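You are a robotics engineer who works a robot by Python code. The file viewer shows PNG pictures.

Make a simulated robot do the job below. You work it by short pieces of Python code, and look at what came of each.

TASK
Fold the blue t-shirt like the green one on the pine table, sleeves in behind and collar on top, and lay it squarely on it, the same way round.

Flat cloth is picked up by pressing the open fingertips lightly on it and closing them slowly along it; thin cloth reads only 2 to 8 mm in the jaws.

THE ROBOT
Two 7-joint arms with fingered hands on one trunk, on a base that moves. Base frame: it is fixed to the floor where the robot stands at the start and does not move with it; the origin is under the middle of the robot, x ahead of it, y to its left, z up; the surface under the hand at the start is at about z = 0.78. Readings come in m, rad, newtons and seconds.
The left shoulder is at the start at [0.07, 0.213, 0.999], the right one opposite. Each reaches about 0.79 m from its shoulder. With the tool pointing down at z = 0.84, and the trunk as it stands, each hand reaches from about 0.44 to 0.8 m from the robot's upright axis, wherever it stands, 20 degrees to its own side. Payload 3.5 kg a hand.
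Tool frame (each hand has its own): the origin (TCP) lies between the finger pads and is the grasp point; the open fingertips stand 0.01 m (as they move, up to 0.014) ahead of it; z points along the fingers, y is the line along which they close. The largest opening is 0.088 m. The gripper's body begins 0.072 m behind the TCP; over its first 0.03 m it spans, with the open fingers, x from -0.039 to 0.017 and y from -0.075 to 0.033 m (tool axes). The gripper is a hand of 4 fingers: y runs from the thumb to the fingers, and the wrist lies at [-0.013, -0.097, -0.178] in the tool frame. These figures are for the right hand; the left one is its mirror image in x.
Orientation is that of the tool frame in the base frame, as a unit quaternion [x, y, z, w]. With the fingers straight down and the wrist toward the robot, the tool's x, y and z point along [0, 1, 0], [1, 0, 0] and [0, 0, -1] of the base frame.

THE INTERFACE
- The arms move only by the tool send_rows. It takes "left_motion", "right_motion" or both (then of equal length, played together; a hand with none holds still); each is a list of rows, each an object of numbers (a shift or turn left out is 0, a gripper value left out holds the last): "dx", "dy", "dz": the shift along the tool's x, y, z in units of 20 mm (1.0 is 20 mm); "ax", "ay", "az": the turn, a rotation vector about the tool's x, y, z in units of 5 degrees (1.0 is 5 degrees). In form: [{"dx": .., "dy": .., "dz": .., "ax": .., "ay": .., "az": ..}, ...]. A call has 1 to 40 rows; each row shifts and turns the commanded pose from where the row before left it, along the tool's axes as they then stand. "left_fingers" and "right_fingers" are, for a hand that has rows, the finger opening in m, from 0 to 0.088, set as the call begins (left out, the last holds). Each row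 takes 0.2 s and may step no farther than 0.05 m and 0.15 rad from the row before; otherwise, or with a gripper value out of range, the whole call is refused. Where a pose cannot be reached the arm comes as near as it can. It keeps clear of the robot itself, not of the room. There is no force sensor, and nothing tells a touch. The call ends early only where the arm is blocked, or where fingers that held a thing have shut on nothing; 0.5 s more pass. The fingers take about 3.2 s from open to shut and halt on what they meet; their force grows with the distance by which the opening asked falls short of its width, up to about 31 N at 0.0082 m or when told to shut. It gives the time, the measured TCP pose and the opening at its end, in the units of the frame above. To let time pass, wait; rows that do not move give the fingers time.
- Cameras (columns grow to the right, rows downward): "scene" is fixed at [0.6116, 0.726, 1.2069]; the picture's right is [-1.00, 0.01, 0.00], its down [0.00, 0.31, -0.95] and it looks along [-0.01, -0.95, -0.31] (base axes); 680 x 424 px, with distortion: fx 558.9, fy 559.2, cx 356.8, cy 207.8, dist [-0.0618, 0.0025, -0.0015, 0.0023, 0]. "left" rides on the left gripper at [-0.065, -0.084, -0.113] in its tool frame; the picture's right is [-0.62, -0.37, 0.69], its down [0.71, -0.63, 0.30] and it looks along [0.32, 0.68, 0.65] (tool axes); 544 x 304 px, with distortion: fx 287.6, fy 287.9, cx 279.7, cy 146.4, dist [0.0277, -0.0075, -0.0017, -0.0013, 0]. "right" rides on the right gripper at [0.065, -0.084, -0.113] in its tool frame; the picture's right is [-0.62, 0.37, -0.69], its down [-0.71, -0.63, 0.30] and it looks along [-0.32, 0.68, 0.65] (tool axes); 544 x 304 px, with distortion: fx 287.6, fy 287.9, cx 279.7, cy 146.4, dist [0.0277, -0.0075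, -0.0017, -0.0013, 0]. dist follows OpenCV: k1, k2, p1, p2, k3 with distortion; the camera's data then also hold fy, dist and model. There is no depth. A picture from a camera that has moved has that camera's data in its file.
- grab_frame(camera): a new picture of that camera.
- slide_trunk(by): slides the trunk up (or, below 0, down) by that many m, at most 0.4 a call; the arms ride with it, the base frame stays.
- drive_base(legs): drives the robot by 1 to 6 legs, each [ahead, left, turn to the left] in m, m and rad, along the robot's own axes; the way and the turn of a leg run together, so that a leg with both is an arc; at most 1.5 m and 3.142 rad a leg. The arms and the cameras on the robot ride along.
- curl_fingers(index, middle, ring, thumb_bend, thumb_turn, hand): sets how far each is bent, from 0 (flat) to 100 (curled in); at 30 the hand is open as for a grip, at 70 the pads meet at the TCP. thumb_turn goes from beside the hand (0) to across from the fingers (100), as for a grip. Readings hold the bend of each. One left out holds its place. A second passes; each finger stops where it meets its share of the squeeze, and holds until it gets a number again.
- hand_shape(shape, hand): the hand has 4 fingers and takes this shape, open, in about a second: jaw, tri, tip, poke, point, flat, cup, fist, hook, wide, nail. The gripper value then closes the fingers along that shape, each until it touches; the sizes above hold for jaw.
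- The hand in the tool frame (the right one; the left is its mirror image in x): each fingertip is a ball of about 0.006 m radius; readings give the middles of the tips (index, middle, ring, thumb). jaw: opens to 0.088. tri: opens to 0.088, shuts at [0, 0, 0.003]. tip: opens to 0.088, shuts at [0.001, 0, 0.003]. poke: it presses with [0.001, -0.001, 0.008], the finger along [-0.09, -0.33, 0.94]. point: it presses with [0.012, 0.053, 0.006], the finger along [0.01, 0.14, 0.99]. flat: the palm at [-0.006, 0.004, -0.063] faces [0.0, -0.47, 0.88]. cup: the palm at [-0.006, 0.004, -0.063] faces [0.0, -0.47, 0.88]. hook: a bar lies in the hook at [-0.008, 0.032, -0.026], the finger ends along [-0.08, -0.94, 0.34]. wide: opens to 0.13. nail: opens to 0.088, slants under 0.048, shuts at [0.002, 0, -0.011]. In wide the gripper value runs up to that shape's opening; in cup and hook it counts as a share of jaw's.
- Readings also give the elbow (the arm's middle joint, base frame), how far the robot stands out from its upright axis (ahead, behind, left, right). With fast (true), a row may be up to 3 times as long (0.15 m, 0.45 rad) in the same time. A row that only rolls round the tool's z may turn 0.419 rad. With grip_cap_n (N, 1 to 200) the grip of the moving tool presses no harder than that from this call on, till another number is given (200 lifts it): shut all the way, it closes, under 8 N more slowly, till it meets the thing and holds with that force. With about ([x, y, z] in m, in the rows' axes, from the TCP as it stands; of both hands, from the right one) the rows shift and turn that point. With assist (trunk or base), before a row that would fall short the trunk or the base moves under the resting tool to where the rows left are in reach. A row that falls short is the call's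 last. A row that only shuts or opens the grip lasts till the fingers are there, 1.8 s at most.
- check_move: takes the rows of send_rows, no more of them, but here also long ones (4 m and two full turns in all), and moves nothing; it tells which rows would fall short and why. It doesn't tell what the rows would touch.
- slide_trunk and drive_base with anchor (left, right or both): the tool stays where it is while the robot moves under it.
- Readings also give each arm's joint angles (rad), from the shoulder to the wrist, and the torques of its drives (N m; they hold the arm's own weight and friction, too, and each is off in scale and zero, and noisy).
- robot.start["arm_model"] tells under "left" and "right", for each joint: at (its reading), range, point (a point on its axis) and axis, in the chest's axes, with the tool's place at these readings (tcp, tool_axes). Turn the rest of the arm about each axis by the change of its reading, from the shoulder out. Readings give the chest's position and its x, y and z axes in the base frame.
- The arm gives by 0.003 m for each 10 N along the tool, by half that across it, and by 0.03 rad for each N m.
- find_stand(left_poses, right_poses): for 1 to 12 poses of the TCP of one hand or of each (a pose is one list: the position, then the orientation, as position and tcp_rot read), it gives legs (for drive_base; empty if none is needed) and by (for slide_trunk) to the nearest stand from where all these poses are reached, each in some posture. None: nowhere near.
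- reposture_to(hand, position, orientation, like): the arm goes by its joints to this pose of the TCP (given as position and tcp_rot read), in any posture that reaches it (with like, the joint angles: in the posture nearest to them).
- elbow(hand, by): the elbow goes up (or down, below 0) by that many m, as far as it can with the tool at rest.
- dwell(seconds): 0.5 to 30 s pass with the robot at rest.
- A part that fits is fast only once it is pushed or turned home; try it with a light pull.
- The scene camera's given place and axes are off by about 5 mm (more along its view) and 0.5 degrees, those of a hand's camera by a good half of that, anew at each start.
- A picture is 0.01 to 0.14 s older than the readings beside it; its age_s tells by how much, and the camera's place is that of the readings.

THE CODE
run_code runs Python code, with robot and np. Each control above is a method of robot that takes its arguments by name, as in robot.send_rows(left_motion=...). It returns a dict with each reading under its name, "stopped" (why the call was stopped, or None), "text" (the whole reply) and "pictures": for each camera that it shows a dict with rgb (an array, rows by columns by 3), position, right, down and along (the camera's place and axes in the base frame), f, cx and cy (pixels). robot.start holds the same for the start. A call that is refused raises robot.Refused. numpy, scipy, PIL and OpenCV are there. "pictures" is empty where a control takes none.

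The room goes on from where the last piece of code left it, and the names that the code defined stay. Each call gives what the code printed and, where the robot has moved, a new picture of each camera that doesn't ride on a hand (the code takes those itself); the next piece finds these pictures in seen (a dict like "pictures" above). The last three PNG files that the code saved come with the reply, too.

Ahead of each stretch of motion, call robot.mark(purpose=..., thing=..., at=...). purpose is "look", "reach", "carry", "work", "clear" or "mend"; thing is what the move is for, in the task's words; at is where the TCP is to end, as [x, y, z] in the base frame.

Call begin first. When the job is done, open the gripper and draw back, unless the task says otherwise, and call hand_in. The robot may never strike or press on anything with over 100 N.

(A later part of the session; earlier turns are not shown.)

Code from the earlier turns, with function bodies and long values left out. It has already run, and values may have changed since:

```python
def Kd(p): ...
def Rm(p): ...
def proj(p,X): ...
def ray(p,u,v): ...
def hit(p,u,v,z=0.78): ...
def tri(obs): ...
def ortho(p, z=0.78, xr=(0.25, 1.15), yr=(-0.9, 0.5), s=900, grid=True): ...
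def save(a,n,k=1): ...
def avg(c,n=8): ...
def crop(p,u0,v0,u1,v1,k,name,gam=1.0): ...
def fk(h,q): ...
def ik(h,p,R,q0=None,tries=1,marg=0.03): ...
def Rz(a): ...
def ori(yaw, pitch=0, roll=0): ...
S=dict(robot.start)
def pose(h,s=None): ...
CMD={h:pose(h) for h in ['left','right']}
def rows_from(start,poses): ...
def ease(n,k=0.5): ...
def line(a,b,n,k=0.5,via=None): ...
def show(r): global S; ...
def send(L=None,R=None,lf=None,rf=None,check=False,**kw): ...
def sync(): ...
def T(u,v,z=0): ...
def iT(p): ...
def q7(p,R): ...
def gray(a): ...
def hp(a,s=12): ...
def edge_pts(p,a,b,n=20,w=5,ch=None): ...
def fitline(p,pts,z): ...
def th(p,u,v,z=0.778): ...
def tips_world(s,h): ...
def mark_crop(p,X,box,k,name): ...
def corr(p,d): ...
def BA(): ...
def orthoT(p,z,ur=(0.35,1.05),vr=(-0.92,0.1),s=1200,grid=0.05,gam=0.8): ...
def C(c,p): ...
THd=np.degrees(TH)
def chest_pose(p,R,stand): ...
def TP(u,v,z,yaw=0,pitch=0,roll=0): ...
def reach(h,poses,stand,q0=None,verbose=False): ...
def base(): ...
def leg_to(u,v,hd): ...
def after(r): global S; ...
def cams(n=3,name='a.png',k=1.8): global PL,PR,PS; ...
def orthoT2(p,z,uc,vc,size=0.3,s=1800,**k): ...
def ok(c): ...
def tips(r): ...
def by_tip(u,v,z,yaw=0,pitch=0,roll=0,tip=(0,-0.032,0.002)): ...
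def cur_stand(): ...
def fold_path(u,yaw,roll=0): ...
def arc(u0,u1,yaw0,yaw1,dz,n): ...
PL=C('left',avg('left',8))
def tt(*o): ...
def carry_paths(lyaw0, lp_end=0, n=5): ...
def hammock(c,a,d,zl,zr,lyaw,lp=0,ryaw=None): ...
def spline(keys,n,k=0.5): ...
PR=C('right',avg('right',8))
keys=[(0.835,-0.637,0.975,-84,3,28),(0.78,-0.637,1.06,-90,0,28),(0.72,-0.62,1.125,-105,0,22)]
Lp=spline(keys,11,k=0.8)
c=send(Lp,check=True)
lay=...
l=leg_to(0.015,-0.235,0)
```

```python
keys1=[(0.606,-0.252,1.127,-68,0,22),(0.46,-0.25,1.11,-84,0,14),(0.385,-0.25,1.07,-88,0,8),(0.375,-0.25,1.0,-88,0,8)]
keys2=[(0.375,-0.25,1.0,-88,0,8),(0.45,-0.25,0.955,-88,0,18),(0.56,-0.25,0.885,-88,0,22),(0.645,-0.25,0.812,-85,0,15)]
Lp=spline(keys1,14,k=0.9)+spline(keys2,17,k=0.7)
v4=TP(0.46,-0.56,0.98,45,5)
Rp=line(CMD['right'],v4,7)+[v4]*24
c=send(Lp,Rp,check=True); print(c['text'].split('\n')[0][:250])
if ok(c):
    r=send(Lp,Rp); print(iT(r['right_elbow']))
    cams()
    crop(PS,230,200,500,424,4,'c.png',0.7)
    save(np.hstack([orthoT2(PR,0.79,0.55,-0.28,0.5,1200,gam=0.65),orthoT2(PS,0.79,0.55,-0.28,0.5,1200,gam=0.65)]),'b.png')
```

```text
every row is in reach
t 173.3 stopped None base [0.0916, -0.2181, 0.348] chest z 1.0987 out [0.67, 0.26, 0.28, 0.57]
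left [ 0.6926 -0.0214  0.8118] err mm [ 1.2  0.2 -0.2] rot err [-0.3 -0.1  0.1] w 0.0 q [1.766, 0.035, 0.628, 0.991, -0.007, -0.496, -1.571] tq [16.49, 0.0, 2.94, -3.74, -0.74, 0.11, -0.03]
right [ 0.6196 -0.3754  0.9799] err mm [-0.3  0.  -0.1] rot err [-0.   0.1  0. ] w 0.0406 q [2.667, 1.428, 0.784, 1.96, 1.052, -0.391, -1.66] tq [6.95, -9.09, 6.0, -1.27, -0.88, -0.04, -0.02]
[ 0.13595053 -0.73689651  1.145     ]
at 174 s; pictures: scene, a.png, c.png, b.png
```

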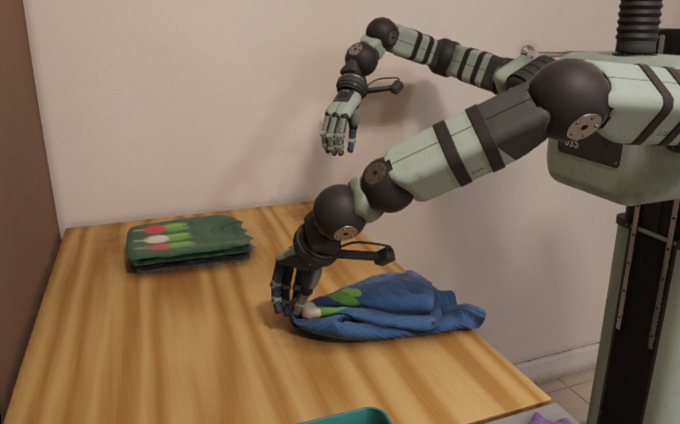

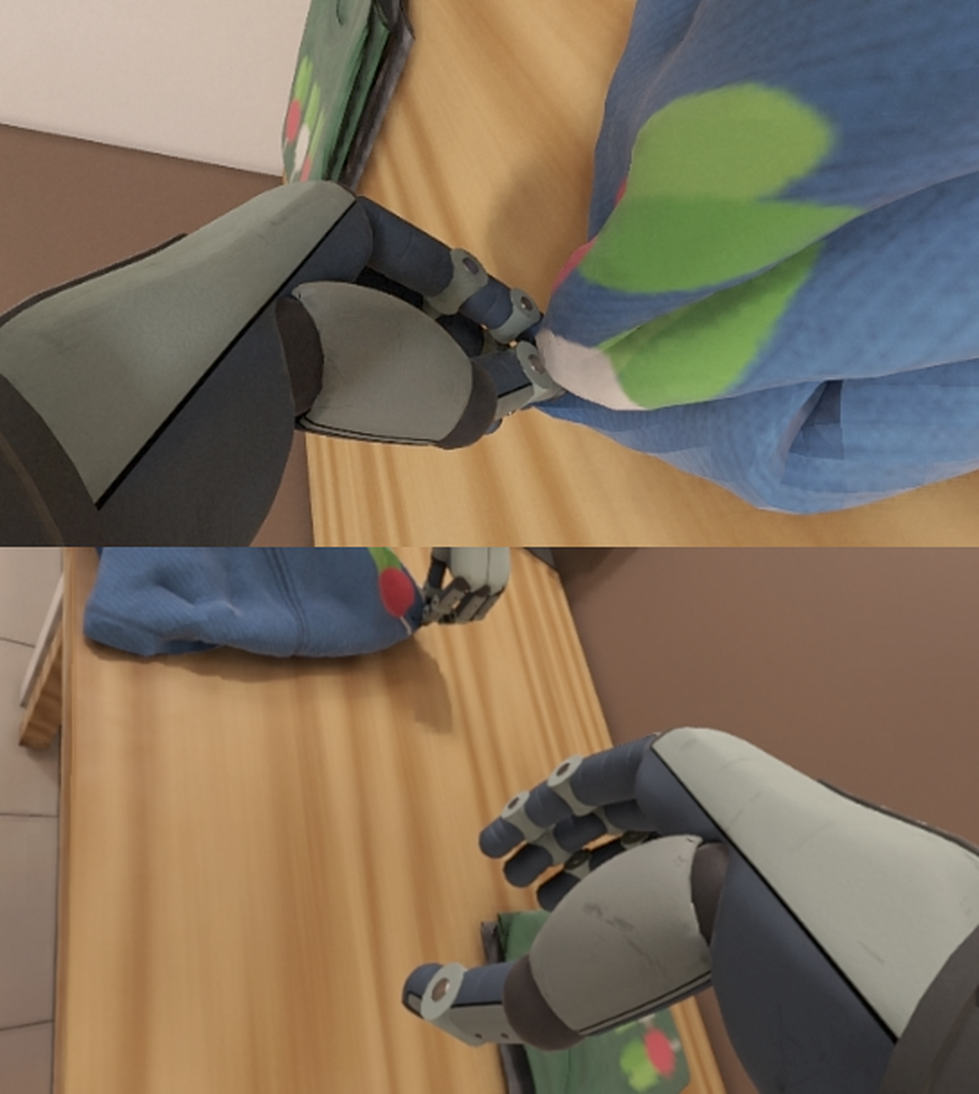

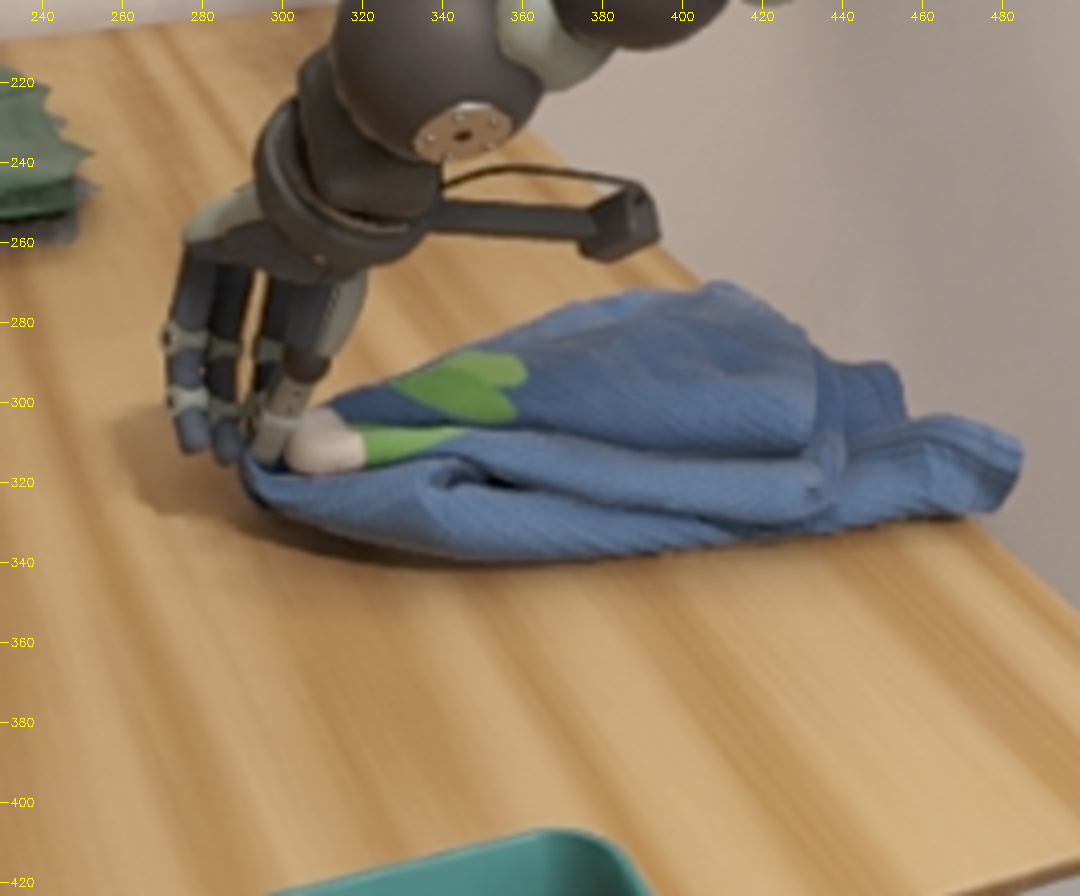

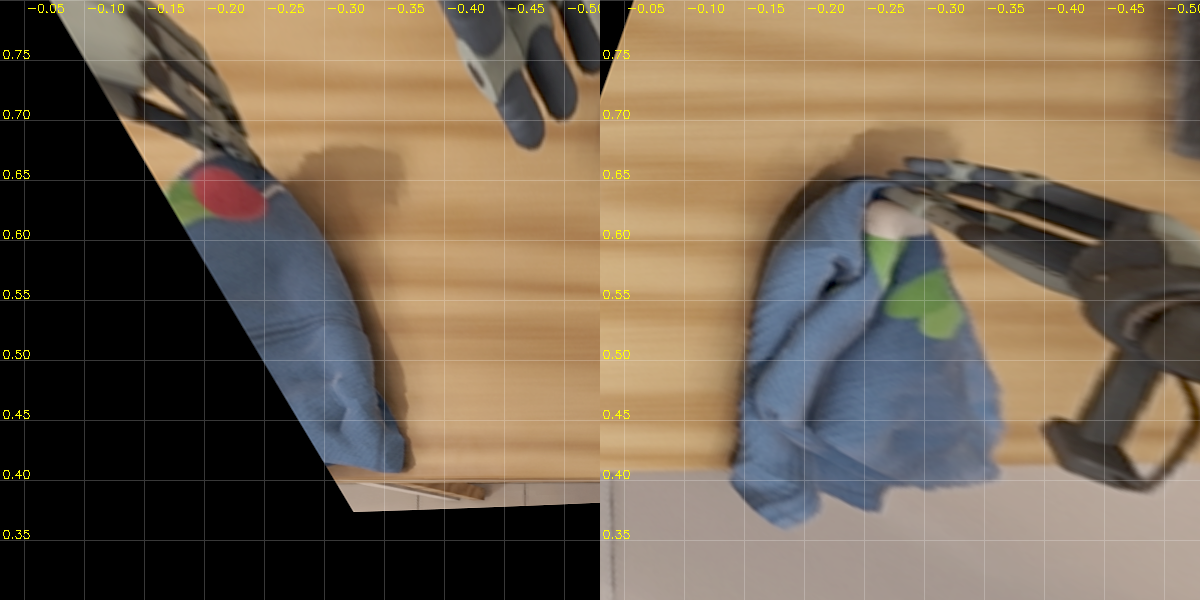

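```python
print(cur_stand(),iT(pose('left')[0]),S['left_width'])
a0=CMD['left']; a1=TP(0.647,-0.25,0.818,-85,0,15)
a2=TP(0.43,-0.13,0.92,-15,-12); b2=TP(0.43,-0.385,0.92,15,-12)
Lp=line(a0,a1,5)+line(a1,a2,15,via=T(0.65,-0.22,0.95)); Rp=line(CMD['right'],b2,20)
c=send(Lp,Rp,check=True); print(c['text'].split('\n')[0][:250])
if ok(c):
    robot.mark(purpose='mend',thing='the shoulders of the blue t-shirt',at=[float(x) for x in T(0.43,-0.13,0.92)])
    r=send(Lp,Rp,lf=0.04)
    cams(n=5)
    crop(PS,260,230,510,370,5,'c.png',0.7)
    save(np.hstack([orthoT2(PL,0.80,0.51,-0.25,0.36,1700,gam=0.6),orthoT2(PR,0.80,0.51,-0.25,0.36,1700,gam=0.6)]),'b.png')
```

```text
(np.float64(0.01395485260416457), np.float64(-0.23614282137891898), np.float64(0.5389312705526486), 1.0987) [ 0.64616776 -0.25023976  0.8118    ] 0.0
every row is in reach
t 178.1 stopped None base [0.0916, -0.2181, 0.348] chest z 1.0982 out [0.48, 0.26, 0.39, 0.45]
left [0.4491 0.0214 0.9189] err mm [ 0.3  1.2 -1.1] rot err [-0.2  0.  -0.1] w 0.0406 q [2.442, 0.435, 0.833, 2.246, 0.794, 0.002, -0.154] tq [9.65, -0.65, 3.47, -2.86, -0.21, 0.24, -0.12]
right [ 0.5332 -0.2189  0.9198] err mm [-0.3  1.4 -0.2] rot err [-0.3 -0.1 -0. ] w 0.0406 q [2.381, 0.661, 0.916, 2.288, 0.967, 0.023, -0.284] tq [10.05, -1.66, 4.31, -2.46, -0.19, 0.29, -0.04]
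at 178 s; pictures: scene, a.png, c.png, b.png
```

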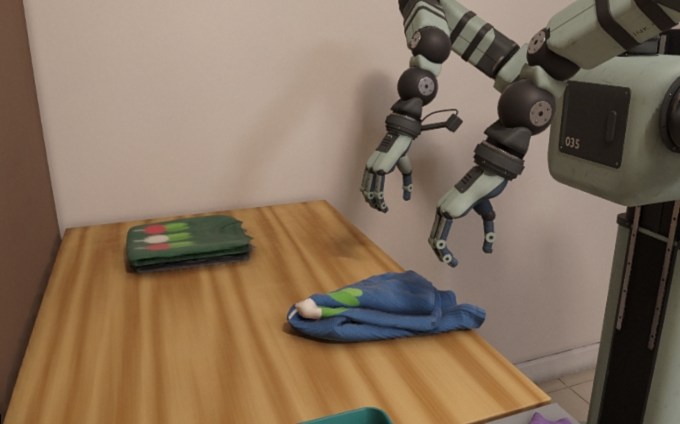

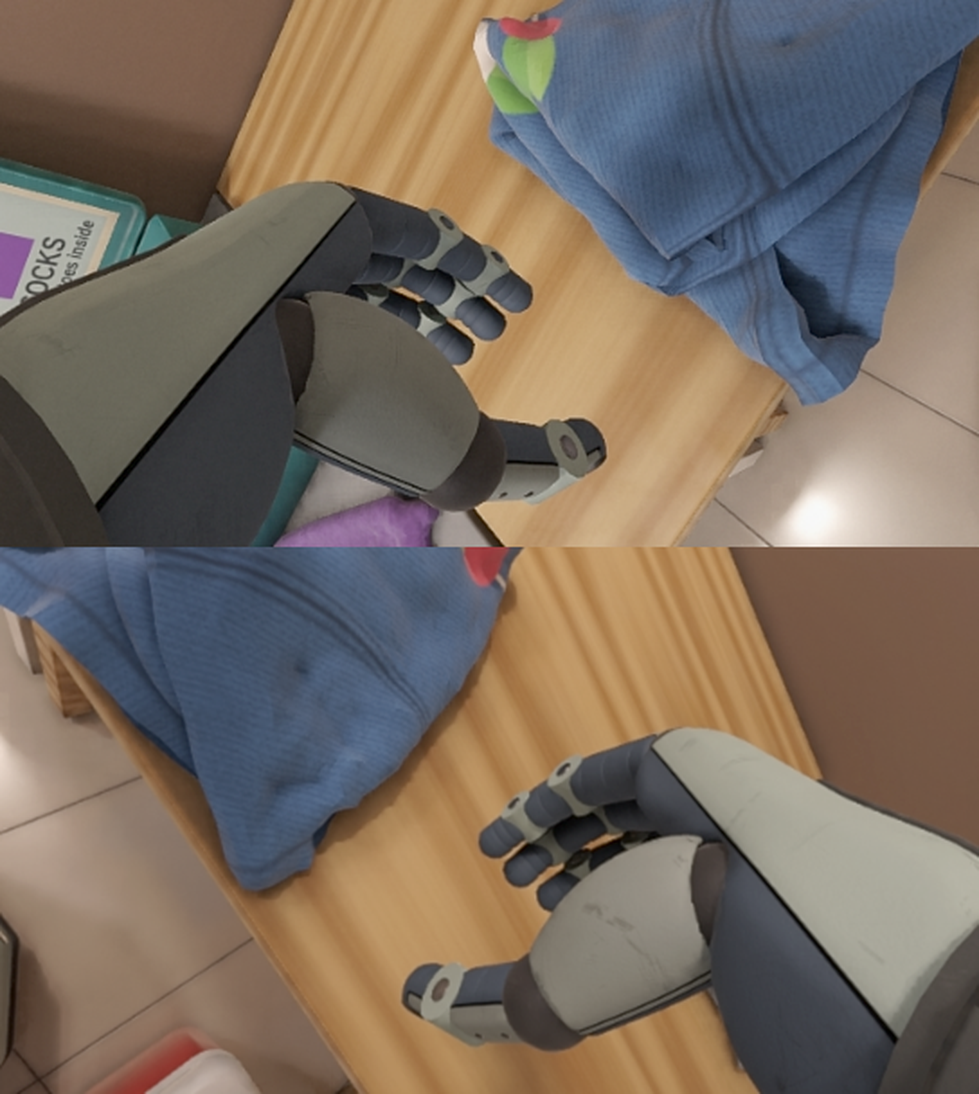

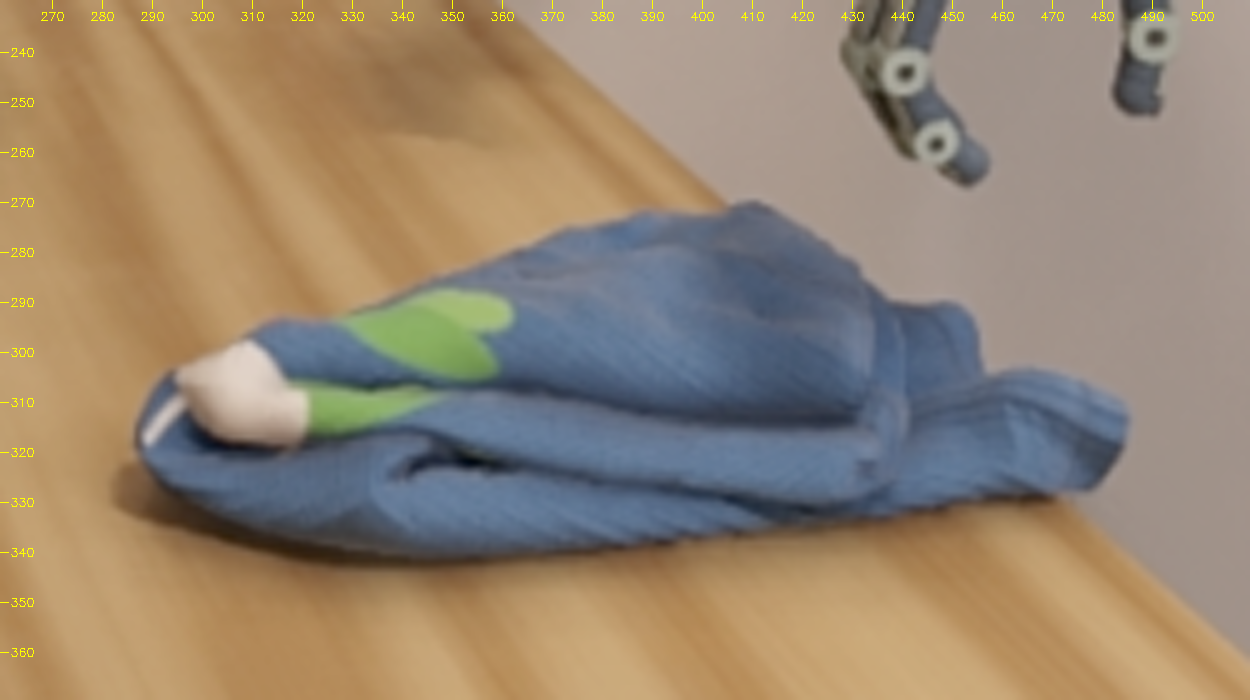

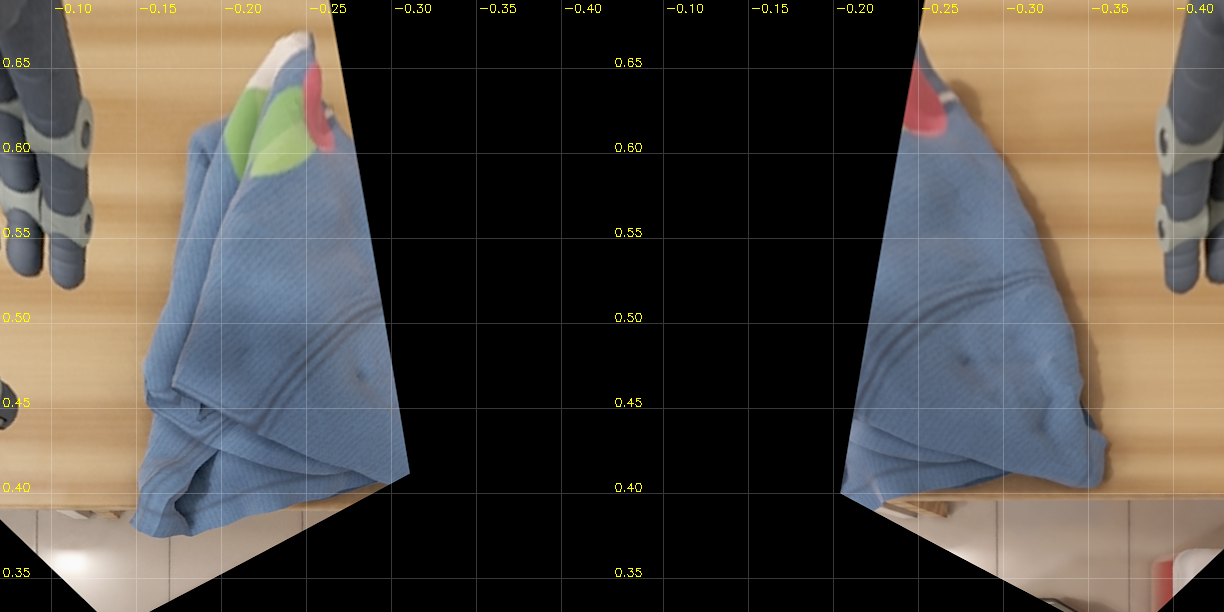

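```python
PL=C('left',avg('left',10))
crop(PL,330,60,530,240,6,'a.png',0.6)
save(orthoT2(PL,0.805,0.46,-0.22,0.2,5000,grid=0.02,gam=0.6),'b.png')
print('neck pleat tip',tt((PL,371,143),(PS,432,315)))
print('left corner',tt((PL,372,164),(PS,432,329)))
print('hem tip',tt((PL,449,224),(PS,479,327)))
```

```text
neck pleat tip (array([ 0.4593, -0.1711,  0.8064]), array([0.0012, 0.0012]))
left corner (array([ 0.46  , -0.1577,  0.7882]), array([0.0038, 0.0038]))
hem tip (array([ 0.3855, -0.1481,  0.7827]), array([0.0036, 0.0036]))
at 178 s; pictures: a.png, b.png
```

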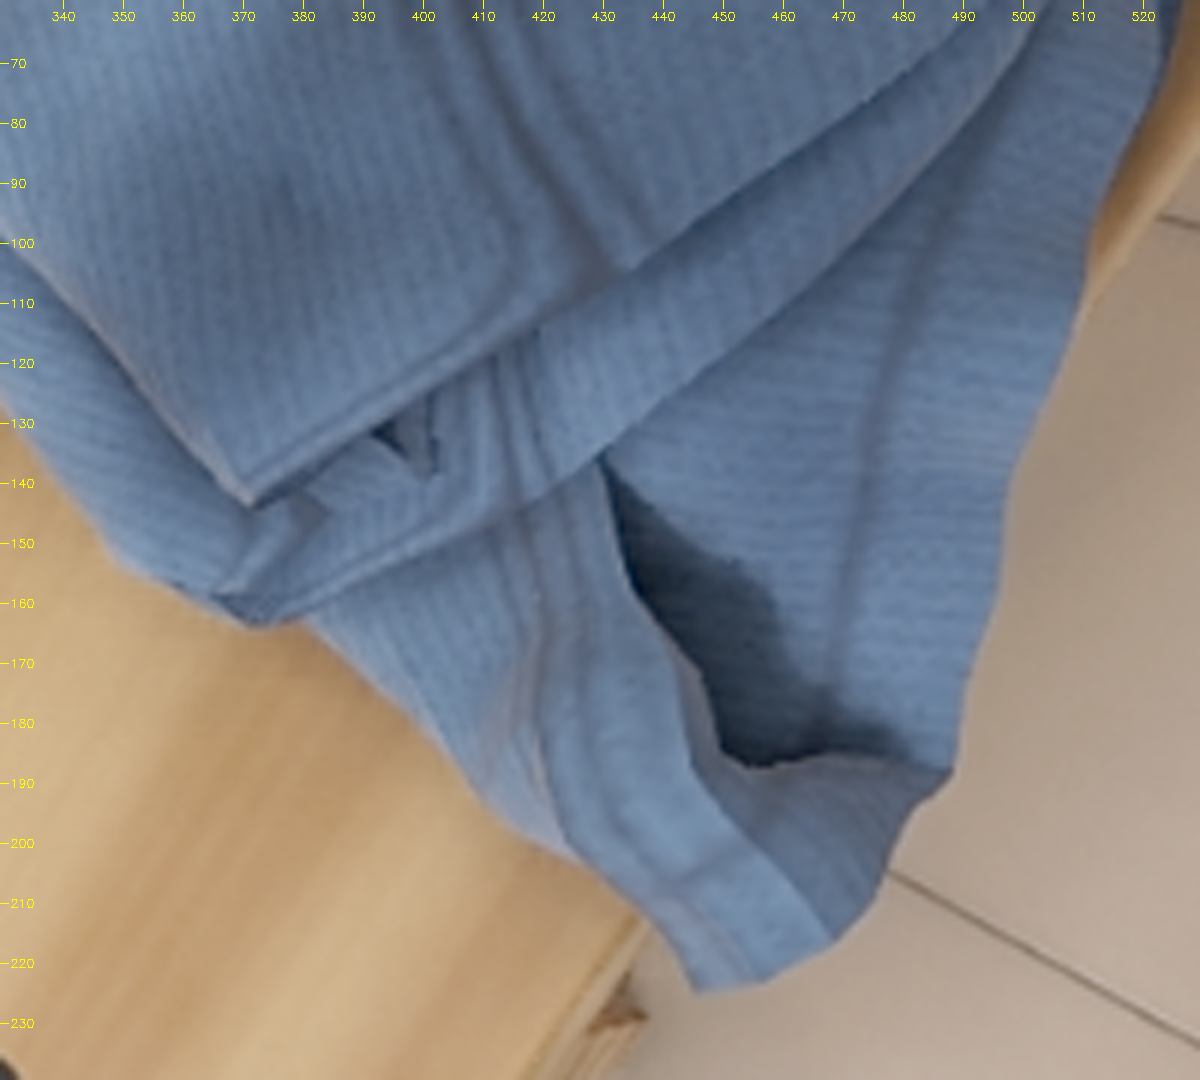

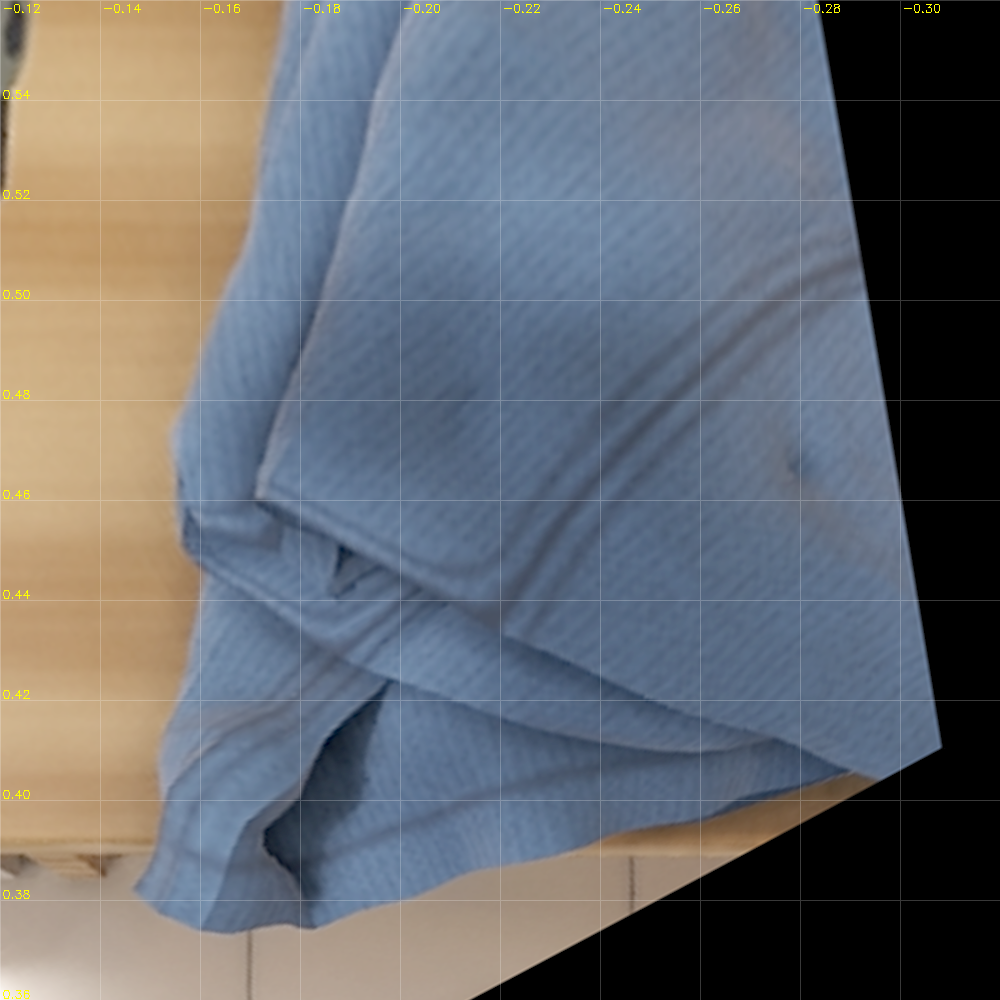

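```python
robot.mark(purpose='mend',thing='the right shoulder of the blue t-shirt',at=[float(x) for x in T(0.466,-0.237,0.80)])
a=TP(0.45,-0.04,0.92,-40,-5); g=TP(0.466,-0.237,0.801,-5,0)
Lp=line(CMD['left'],a,7)+[a]*5; Rp=line(CMD['right'],g,12,via=T(0.466,-0.24,0.89))
c=send(Lp,Rp,check=True); print(c['text'].split('\n')[0][:250])
if ok(c):
    r=send(Lp,Rp,rf=0.042); tips(r)
    cams(name='b.png')
    f=[min(1,(i+1)/7.5) for i in range(10)]
    r=send(R=[TP(0.466+0.008*x,-0.237,0.801,-5,0) for x in f],rf=0.0); tips(r)
    b=TP(0.465,-0.29,0.87,-5,0)
    r=send(R=line(CMD['right'],b,7,via=T(0.474,-0.245,0.85)))
    cams()
    crop(PS,260,200,510,370,5,'c.png',0.7)
```

```text
every row is in reach
t 181.8 stopped None base [0.0916, -0.2181, 0.348] chest z 1.0992 out [0.5, 0.26, 0.51, 0.27]
left [0.4385 0.1114 0.9191] err mm [ 0.8 -0.3 -0.9] rot err [-0.2  0.1  0.1] w 0.0406 q [2.506, 0.883, 0.606, 2.204, 0.613, -0.08, -1.045] tq [9.31, -4.51, 4.72, -1.86, -0.74, 0.14, -0.05]
right [ 0.5195 -0.0667  0.8045] err mm [1.2 2.1 3.5] rot err [ 0.1 -0.5 -0.2] w 0.0416 q [1.988, -0.122, 0.909, 1.927, 1.103, 0.405, 0.543] tq [9.22, 0.43, 3.26, -0.36, -0.37, -0.33, -0.04]
left tips z tool [0.0029, 0.0028, 0.0004, 0.0027] y [0.026, 0.0264, 0.0259, -0.027] bend [52.0, 51.0, 52.0, 52.0, 100.0]
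right tips z tool [0.004, 0.0033, 0.0007, 0.0027] y [0.0272, 0.0273, 0.027, -0.0273] bend [51.0, 51.0, 51.0, 51.0, 100.0]
t 185.0 stopped None base [0.0916, -0.2181, 0.348] chest z 1.0991 out [0.5, 0.26, 0.51, 0.27]
left [0.4385 0.1116 0.9192] err mm [ 0.8 -0.1 -0.8] rot err [-0.2  0.1  0.1] w 0.0406 q [2.508, 0.883, 0.606, 2.206, 0.613, -0.08, -1.044] tq [9.49, -4.43, 4.7, -1.87, -0.75, 0.1, -0.07]
right [ 0.5273 -0.0637  0.8038] err mm [1.5 2.4 2.8] rot err [-0.1 -0.5 -0.1] w 0.0 q [1.984, -0.113, 0.901, 1.897, 1.082, 0.396, 0.503] tq [9.71, 1.19, 3.11, -0.67, -0.05, -0.13, 0.06]
left tips z tool [0.0029, 0.0028, 0.0004, 0.0027] y [0.026, 0.0264, 0.0259, -0.027] bend [52.0, 51.0, 52.0, 52.0, 100.0]
right tips z tool [0.0044, 0.0039, 0.0011, 0.0037] y [0.004, 0.0043, -0.0015, -0.0114] bend [70.0, 70.0, 72.0, 68.0, 100.0]
t 187.7 stopped None base [0.0916, -0.218, 0.348] chest z 1.0983 out [0.5, 0.26, 0.51, 0.3]
left [0.4387 0.1117 0.9191] err mm [ 1.  -0.  -0.9] rot err [-0.2  0.1  0.1] w 0.0406 q [2.512, 0.885, 0.607, 2.206, 0.614, -0.084, -1.044] tq [9.3, -5.13, 4.57, -2.17, -0.76, 0.11, -0.06]
right [ 0.5362 -0.1184  0.8699] err mm [ 1.3  0.7 -0.1] rot err [-0.2 -0.  -0.1] w 0.0 q [2.183, 0.113, 0.956, 2.142, 1.107, 0.326, 0.469] tq [12.03, 2.09, 3.81, -1.95, 0.35, 0.44, -0.09]
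at 188 s; pictures: scene, b.png, a.png, c.png
```

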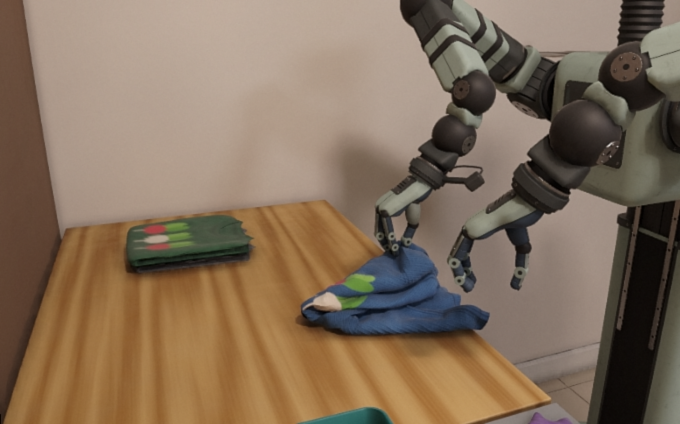

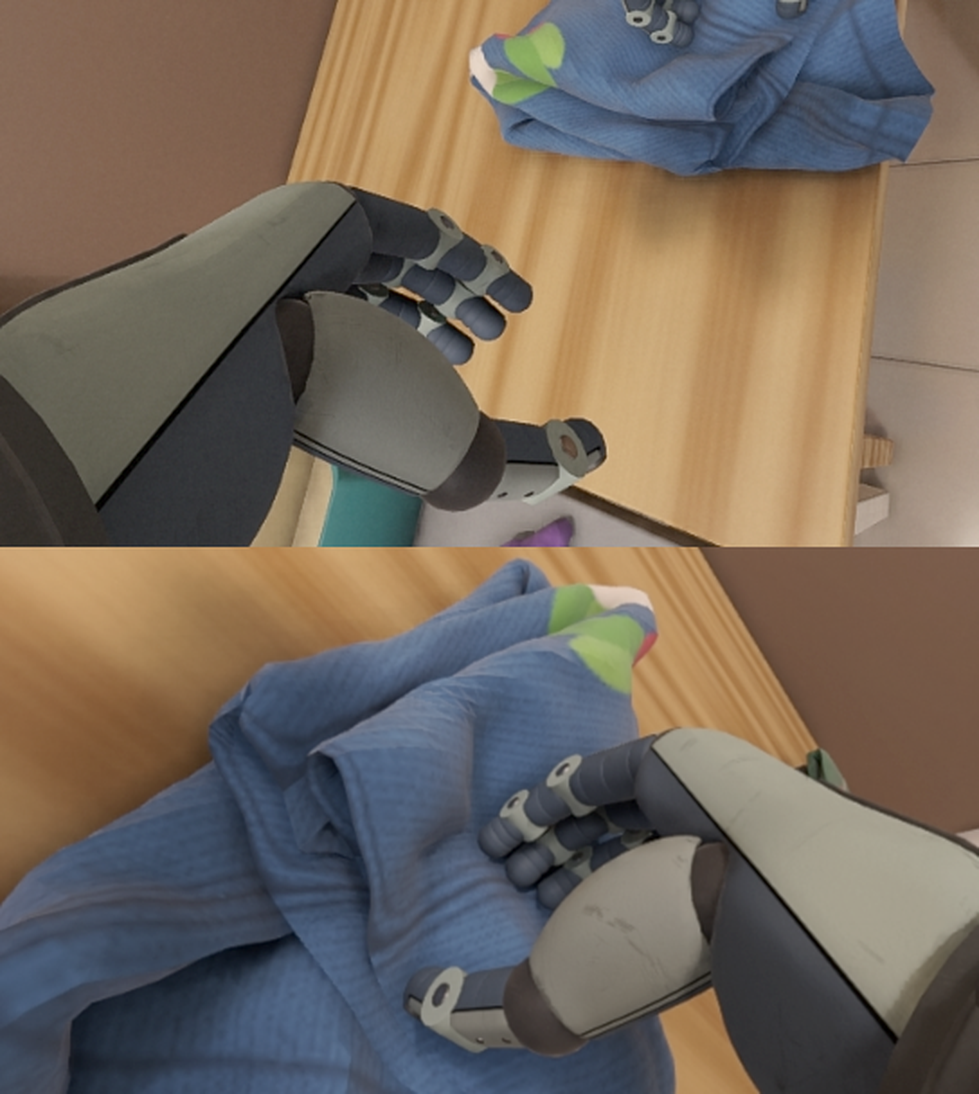

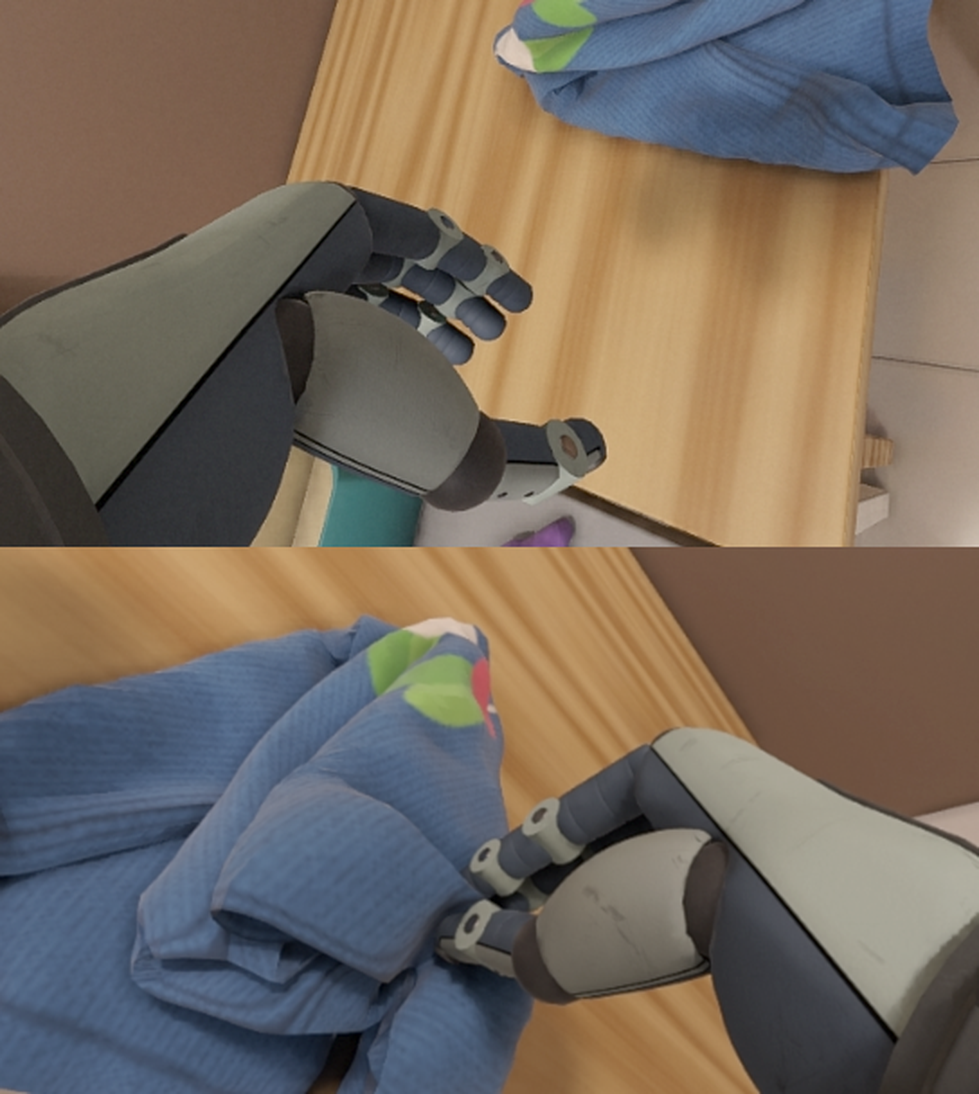

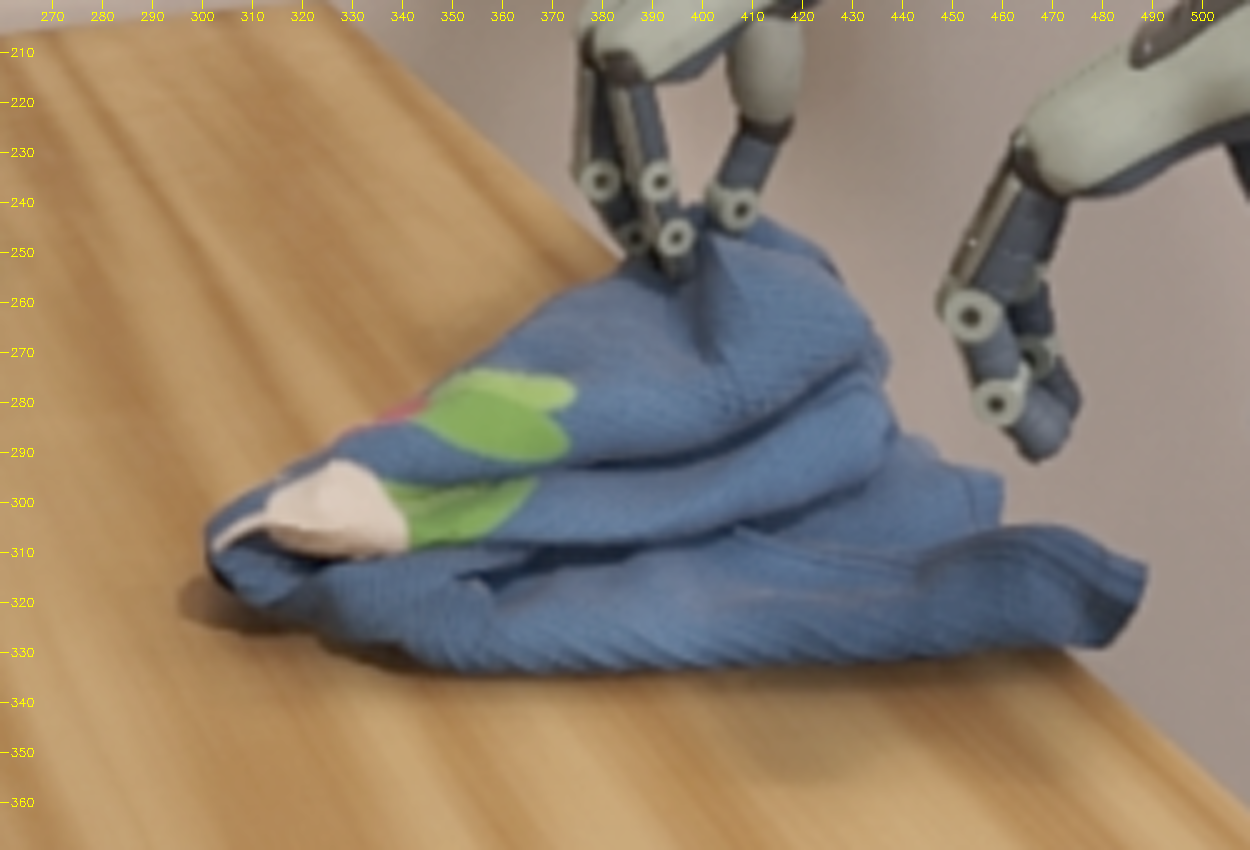

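```python
b=TP(0.60,-0.42,0.95,5,0); a=TP(0.42,-0.12,0.93,-25,-10)
Rp=line(CMD['right'],b,11,via=T(0.48,-0.38,0.95)); Lp=line(CMD['left'],a,11)
c=send(Lp,Rp,check=True); print(c['text'].split('\n')[0][:250])
if ok(c):
    r=send(Lp,Rp)
    cams()
    crop(PS,220,140,510,370,4,'c.png',0.7)
    save(orthoT2(PL,0.79,0.50,-0.27,0.36,2600,gam=0.6),'b.png')
```

```text
every row is in reach
t 191.8 stopped None base [0.0916, -0.2181, 0.348] chest z 1.0978 out [0.62, 0.26, 0.42, 0.43]
left [0.437  0.0262 0.929 ] err mm [ 1.  -0.1 -1. ] rot err [-0.1  0.1  0.2] w 0.0406 q [2.492, 0.536, 0.81, 2.307, 0.738, 0.002, -0.358] tq [9.91, -1.37, 3.62, -2.53, -0.25, 0.23, -0.04]
right [ 0.7059 -0.1959  0.9498] err mm [ 0.5  1.  -0.2] rot err [-0.1 -0.2 -0. ] w 0.0 q [2.269, 0.567, 0.826, 1.724, 0.813, 0.042, -0.518] tq [13.14, -1.59, 5.2, -3.29, -0.41, 0.35, -0.03]
at 192 s; pictures: scene, a.png, c.png, b.png
```

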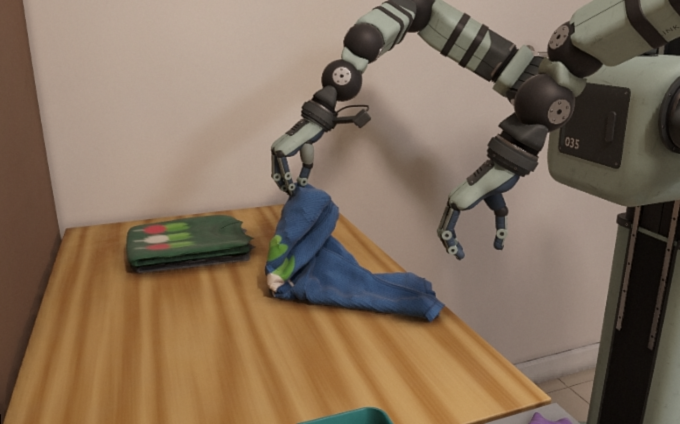

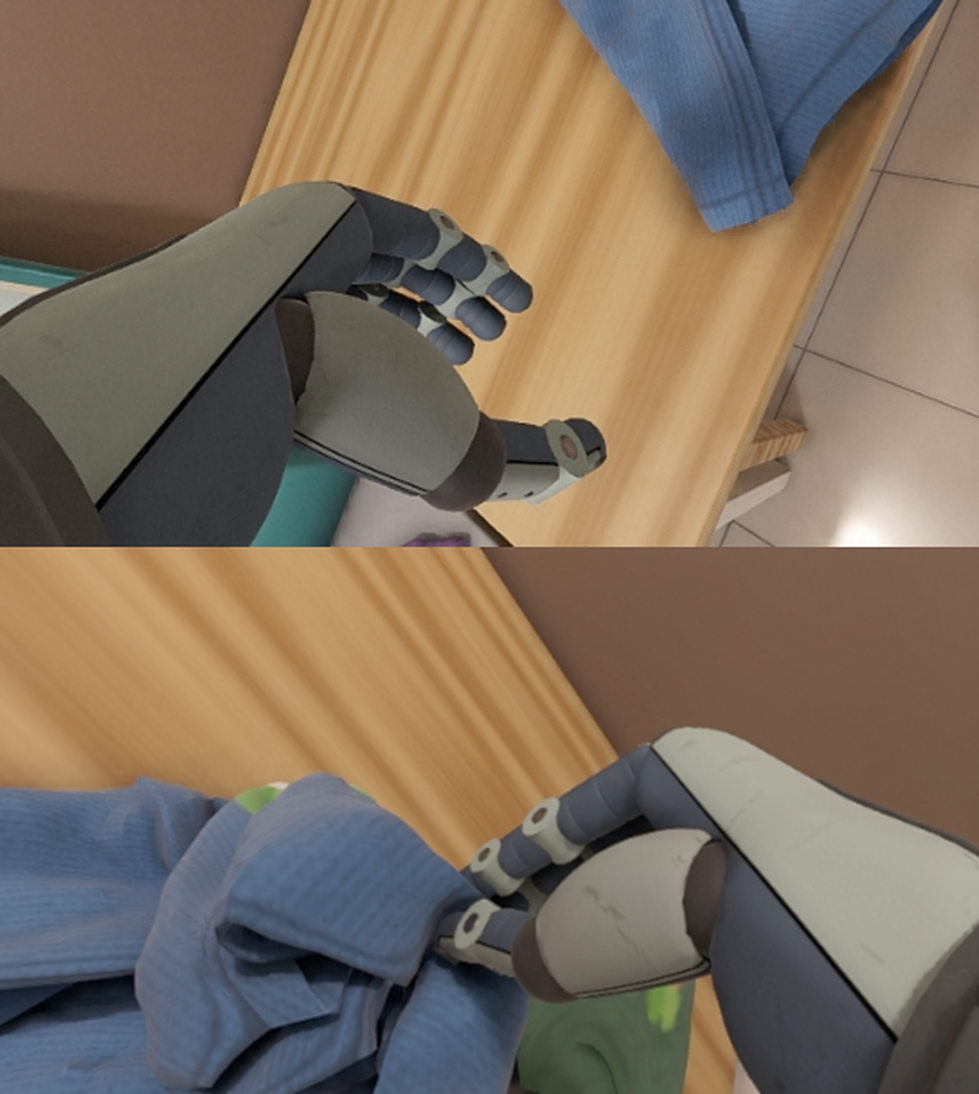

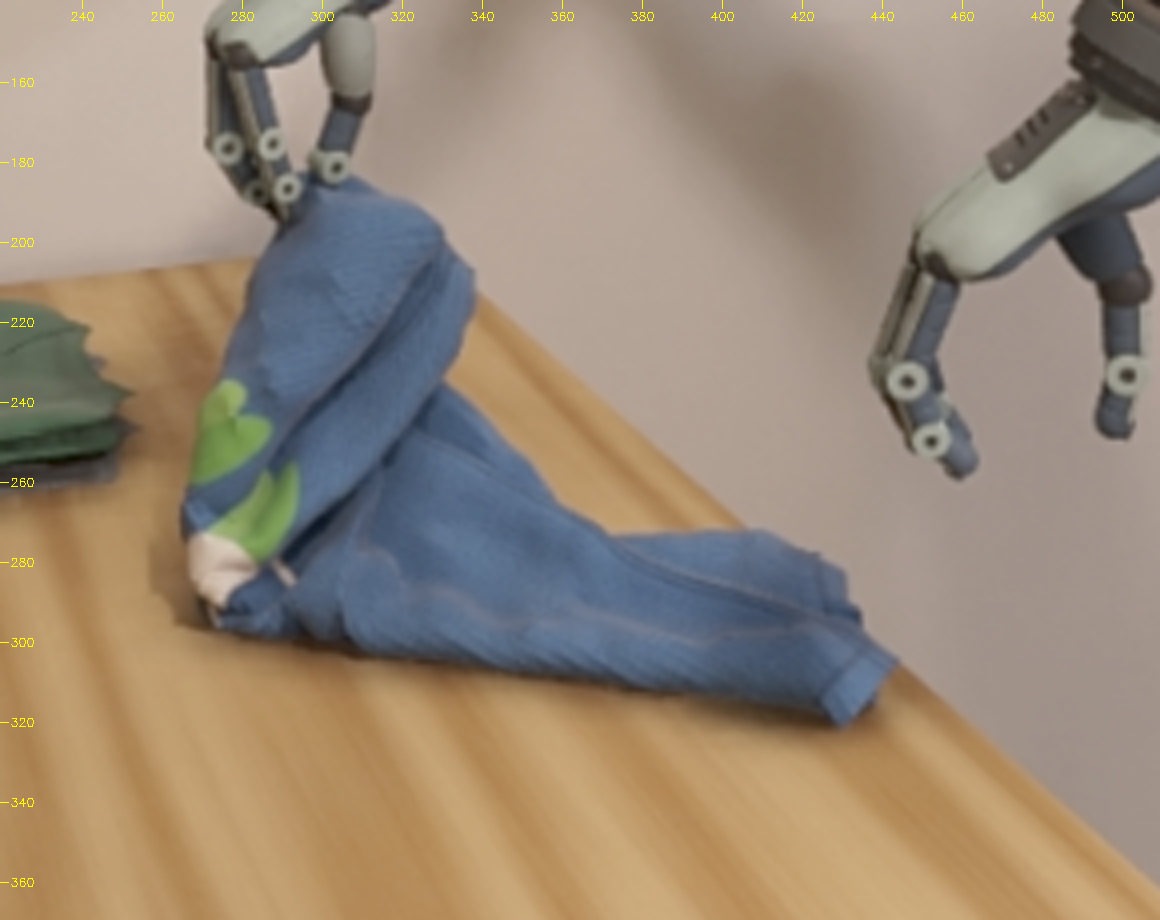

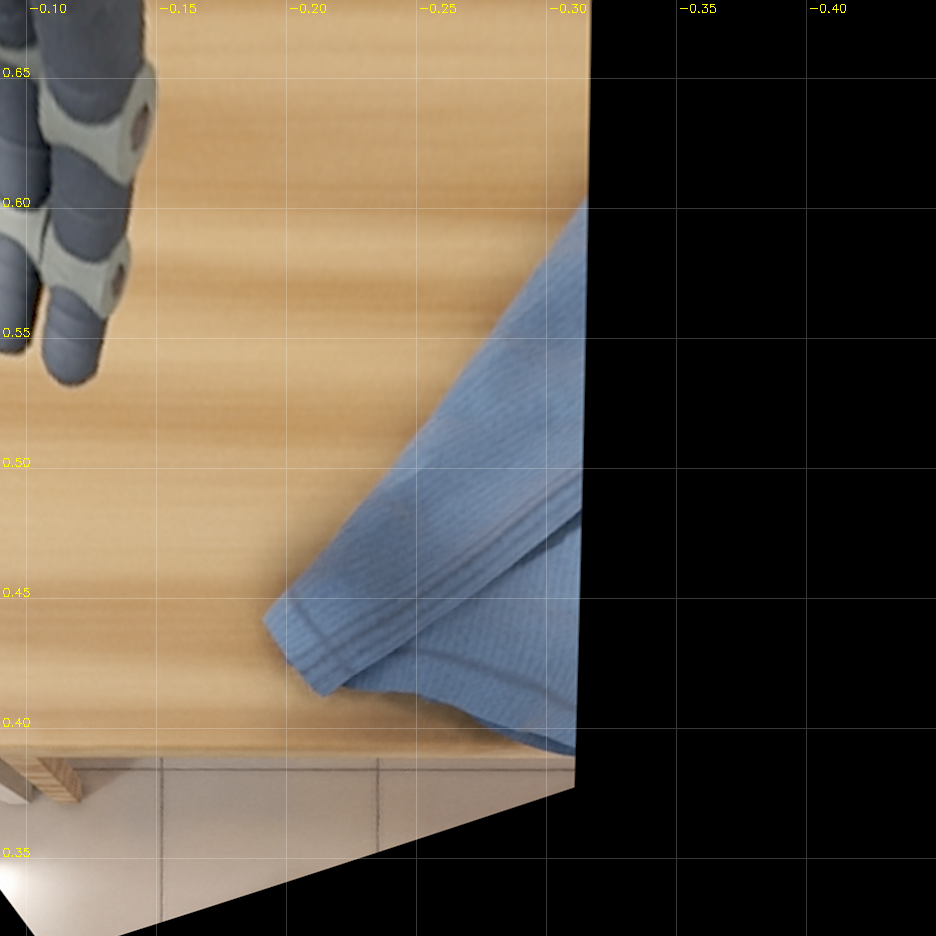

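```python
b=TP(0.73,-0.40,0.85,5,10); b1=TP(0.735,-0.40,0.865,5,10); b2=TP(0.44,-0.45,0.90,20,-12)
Rp=line(CMD['right'],b,8,via=T(0.70,-0.41,0.93)); Rp2=line(b,b1,5)+line(b1,b2,14,via=T(0.68,-0.44,0.99))
c=send(R=Rp+Rp2,check=True); print(c['text'].split('\n')[0][:250])
if ok(c):
    r=send(R=Rp); r=send(R=Rp2,rf=0.04)
    cams(n=5)
    crop(PS,180,200,470,340,4,'c.png',0.7)
    save(np.hstack([orthoT2(PL,0.79,0.52,-0.33,0.36,1700,gam=0.6),orthoT2(PR,0.79,0.52,-0.33,0.36,1700,gam=0.6)]),'b.png')
```

```text
every row is in reach
t 194.4 stopped None base [0.0916, -0.2181, 0.348] chest z 1.0979 out [0.75, 0.26, 0.42, 0.37]
left [0.4371 0.0264 0.9284] err mm [ 1.1  0.1 -1.6] rot err [-0.1  0.1  0.2] w 0.0406 q [2.492, 0.536, 0.81, 2.309, 0.738, 0.003, -0.358] tq [9.91, -1.3, 3.81, -2.55, -0.25, 0.24, -0.04]
right [ 0.8219 -0.1343  0.8494] err mm [ 0.5  0.5 -0.6] rot err [-0.1 -0.1 -0.1] w 0.0 q [1.829, 0.326, 0.789, 1.127, 0.461, 0.119, -0.686] tq [17.15, -0.74, 4.07, -3.19, -0.75, 0.46, 0.01]
t 198.8 stopped None base [0.0916, -0.2181, 0.348] chest z 1.0995 out [0.48, 0.26, 0.42, 0.5]
left [0.4372 0.0259 0.9286] err mm [ 1.2 -0.4 -1.4] rot err [-0.1  0.1  0.2] w 0.0406 q [2.485, 0.536, 0.806, 2.306, 0.735, 0.007, -0.361] tq [9.02, -2.19, 3.62, -2.91, -0.32, 0.23, -0.07]
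right [ 0.5646 -0.2784  0.8991] err mm [ 0.1 -0.1 -0.9] rot err [ 0.2 -0.   0.1] w 0.0403 q [2.438, 0.873, 0.695, 2.244, 0.853, 0.03, -0.668] tq [9.39, -4.69, 4.72, -1.82, -0.41, 0.27, -0.02]
at 199 s; pictures: scene, a.png, c.png, b.png
```

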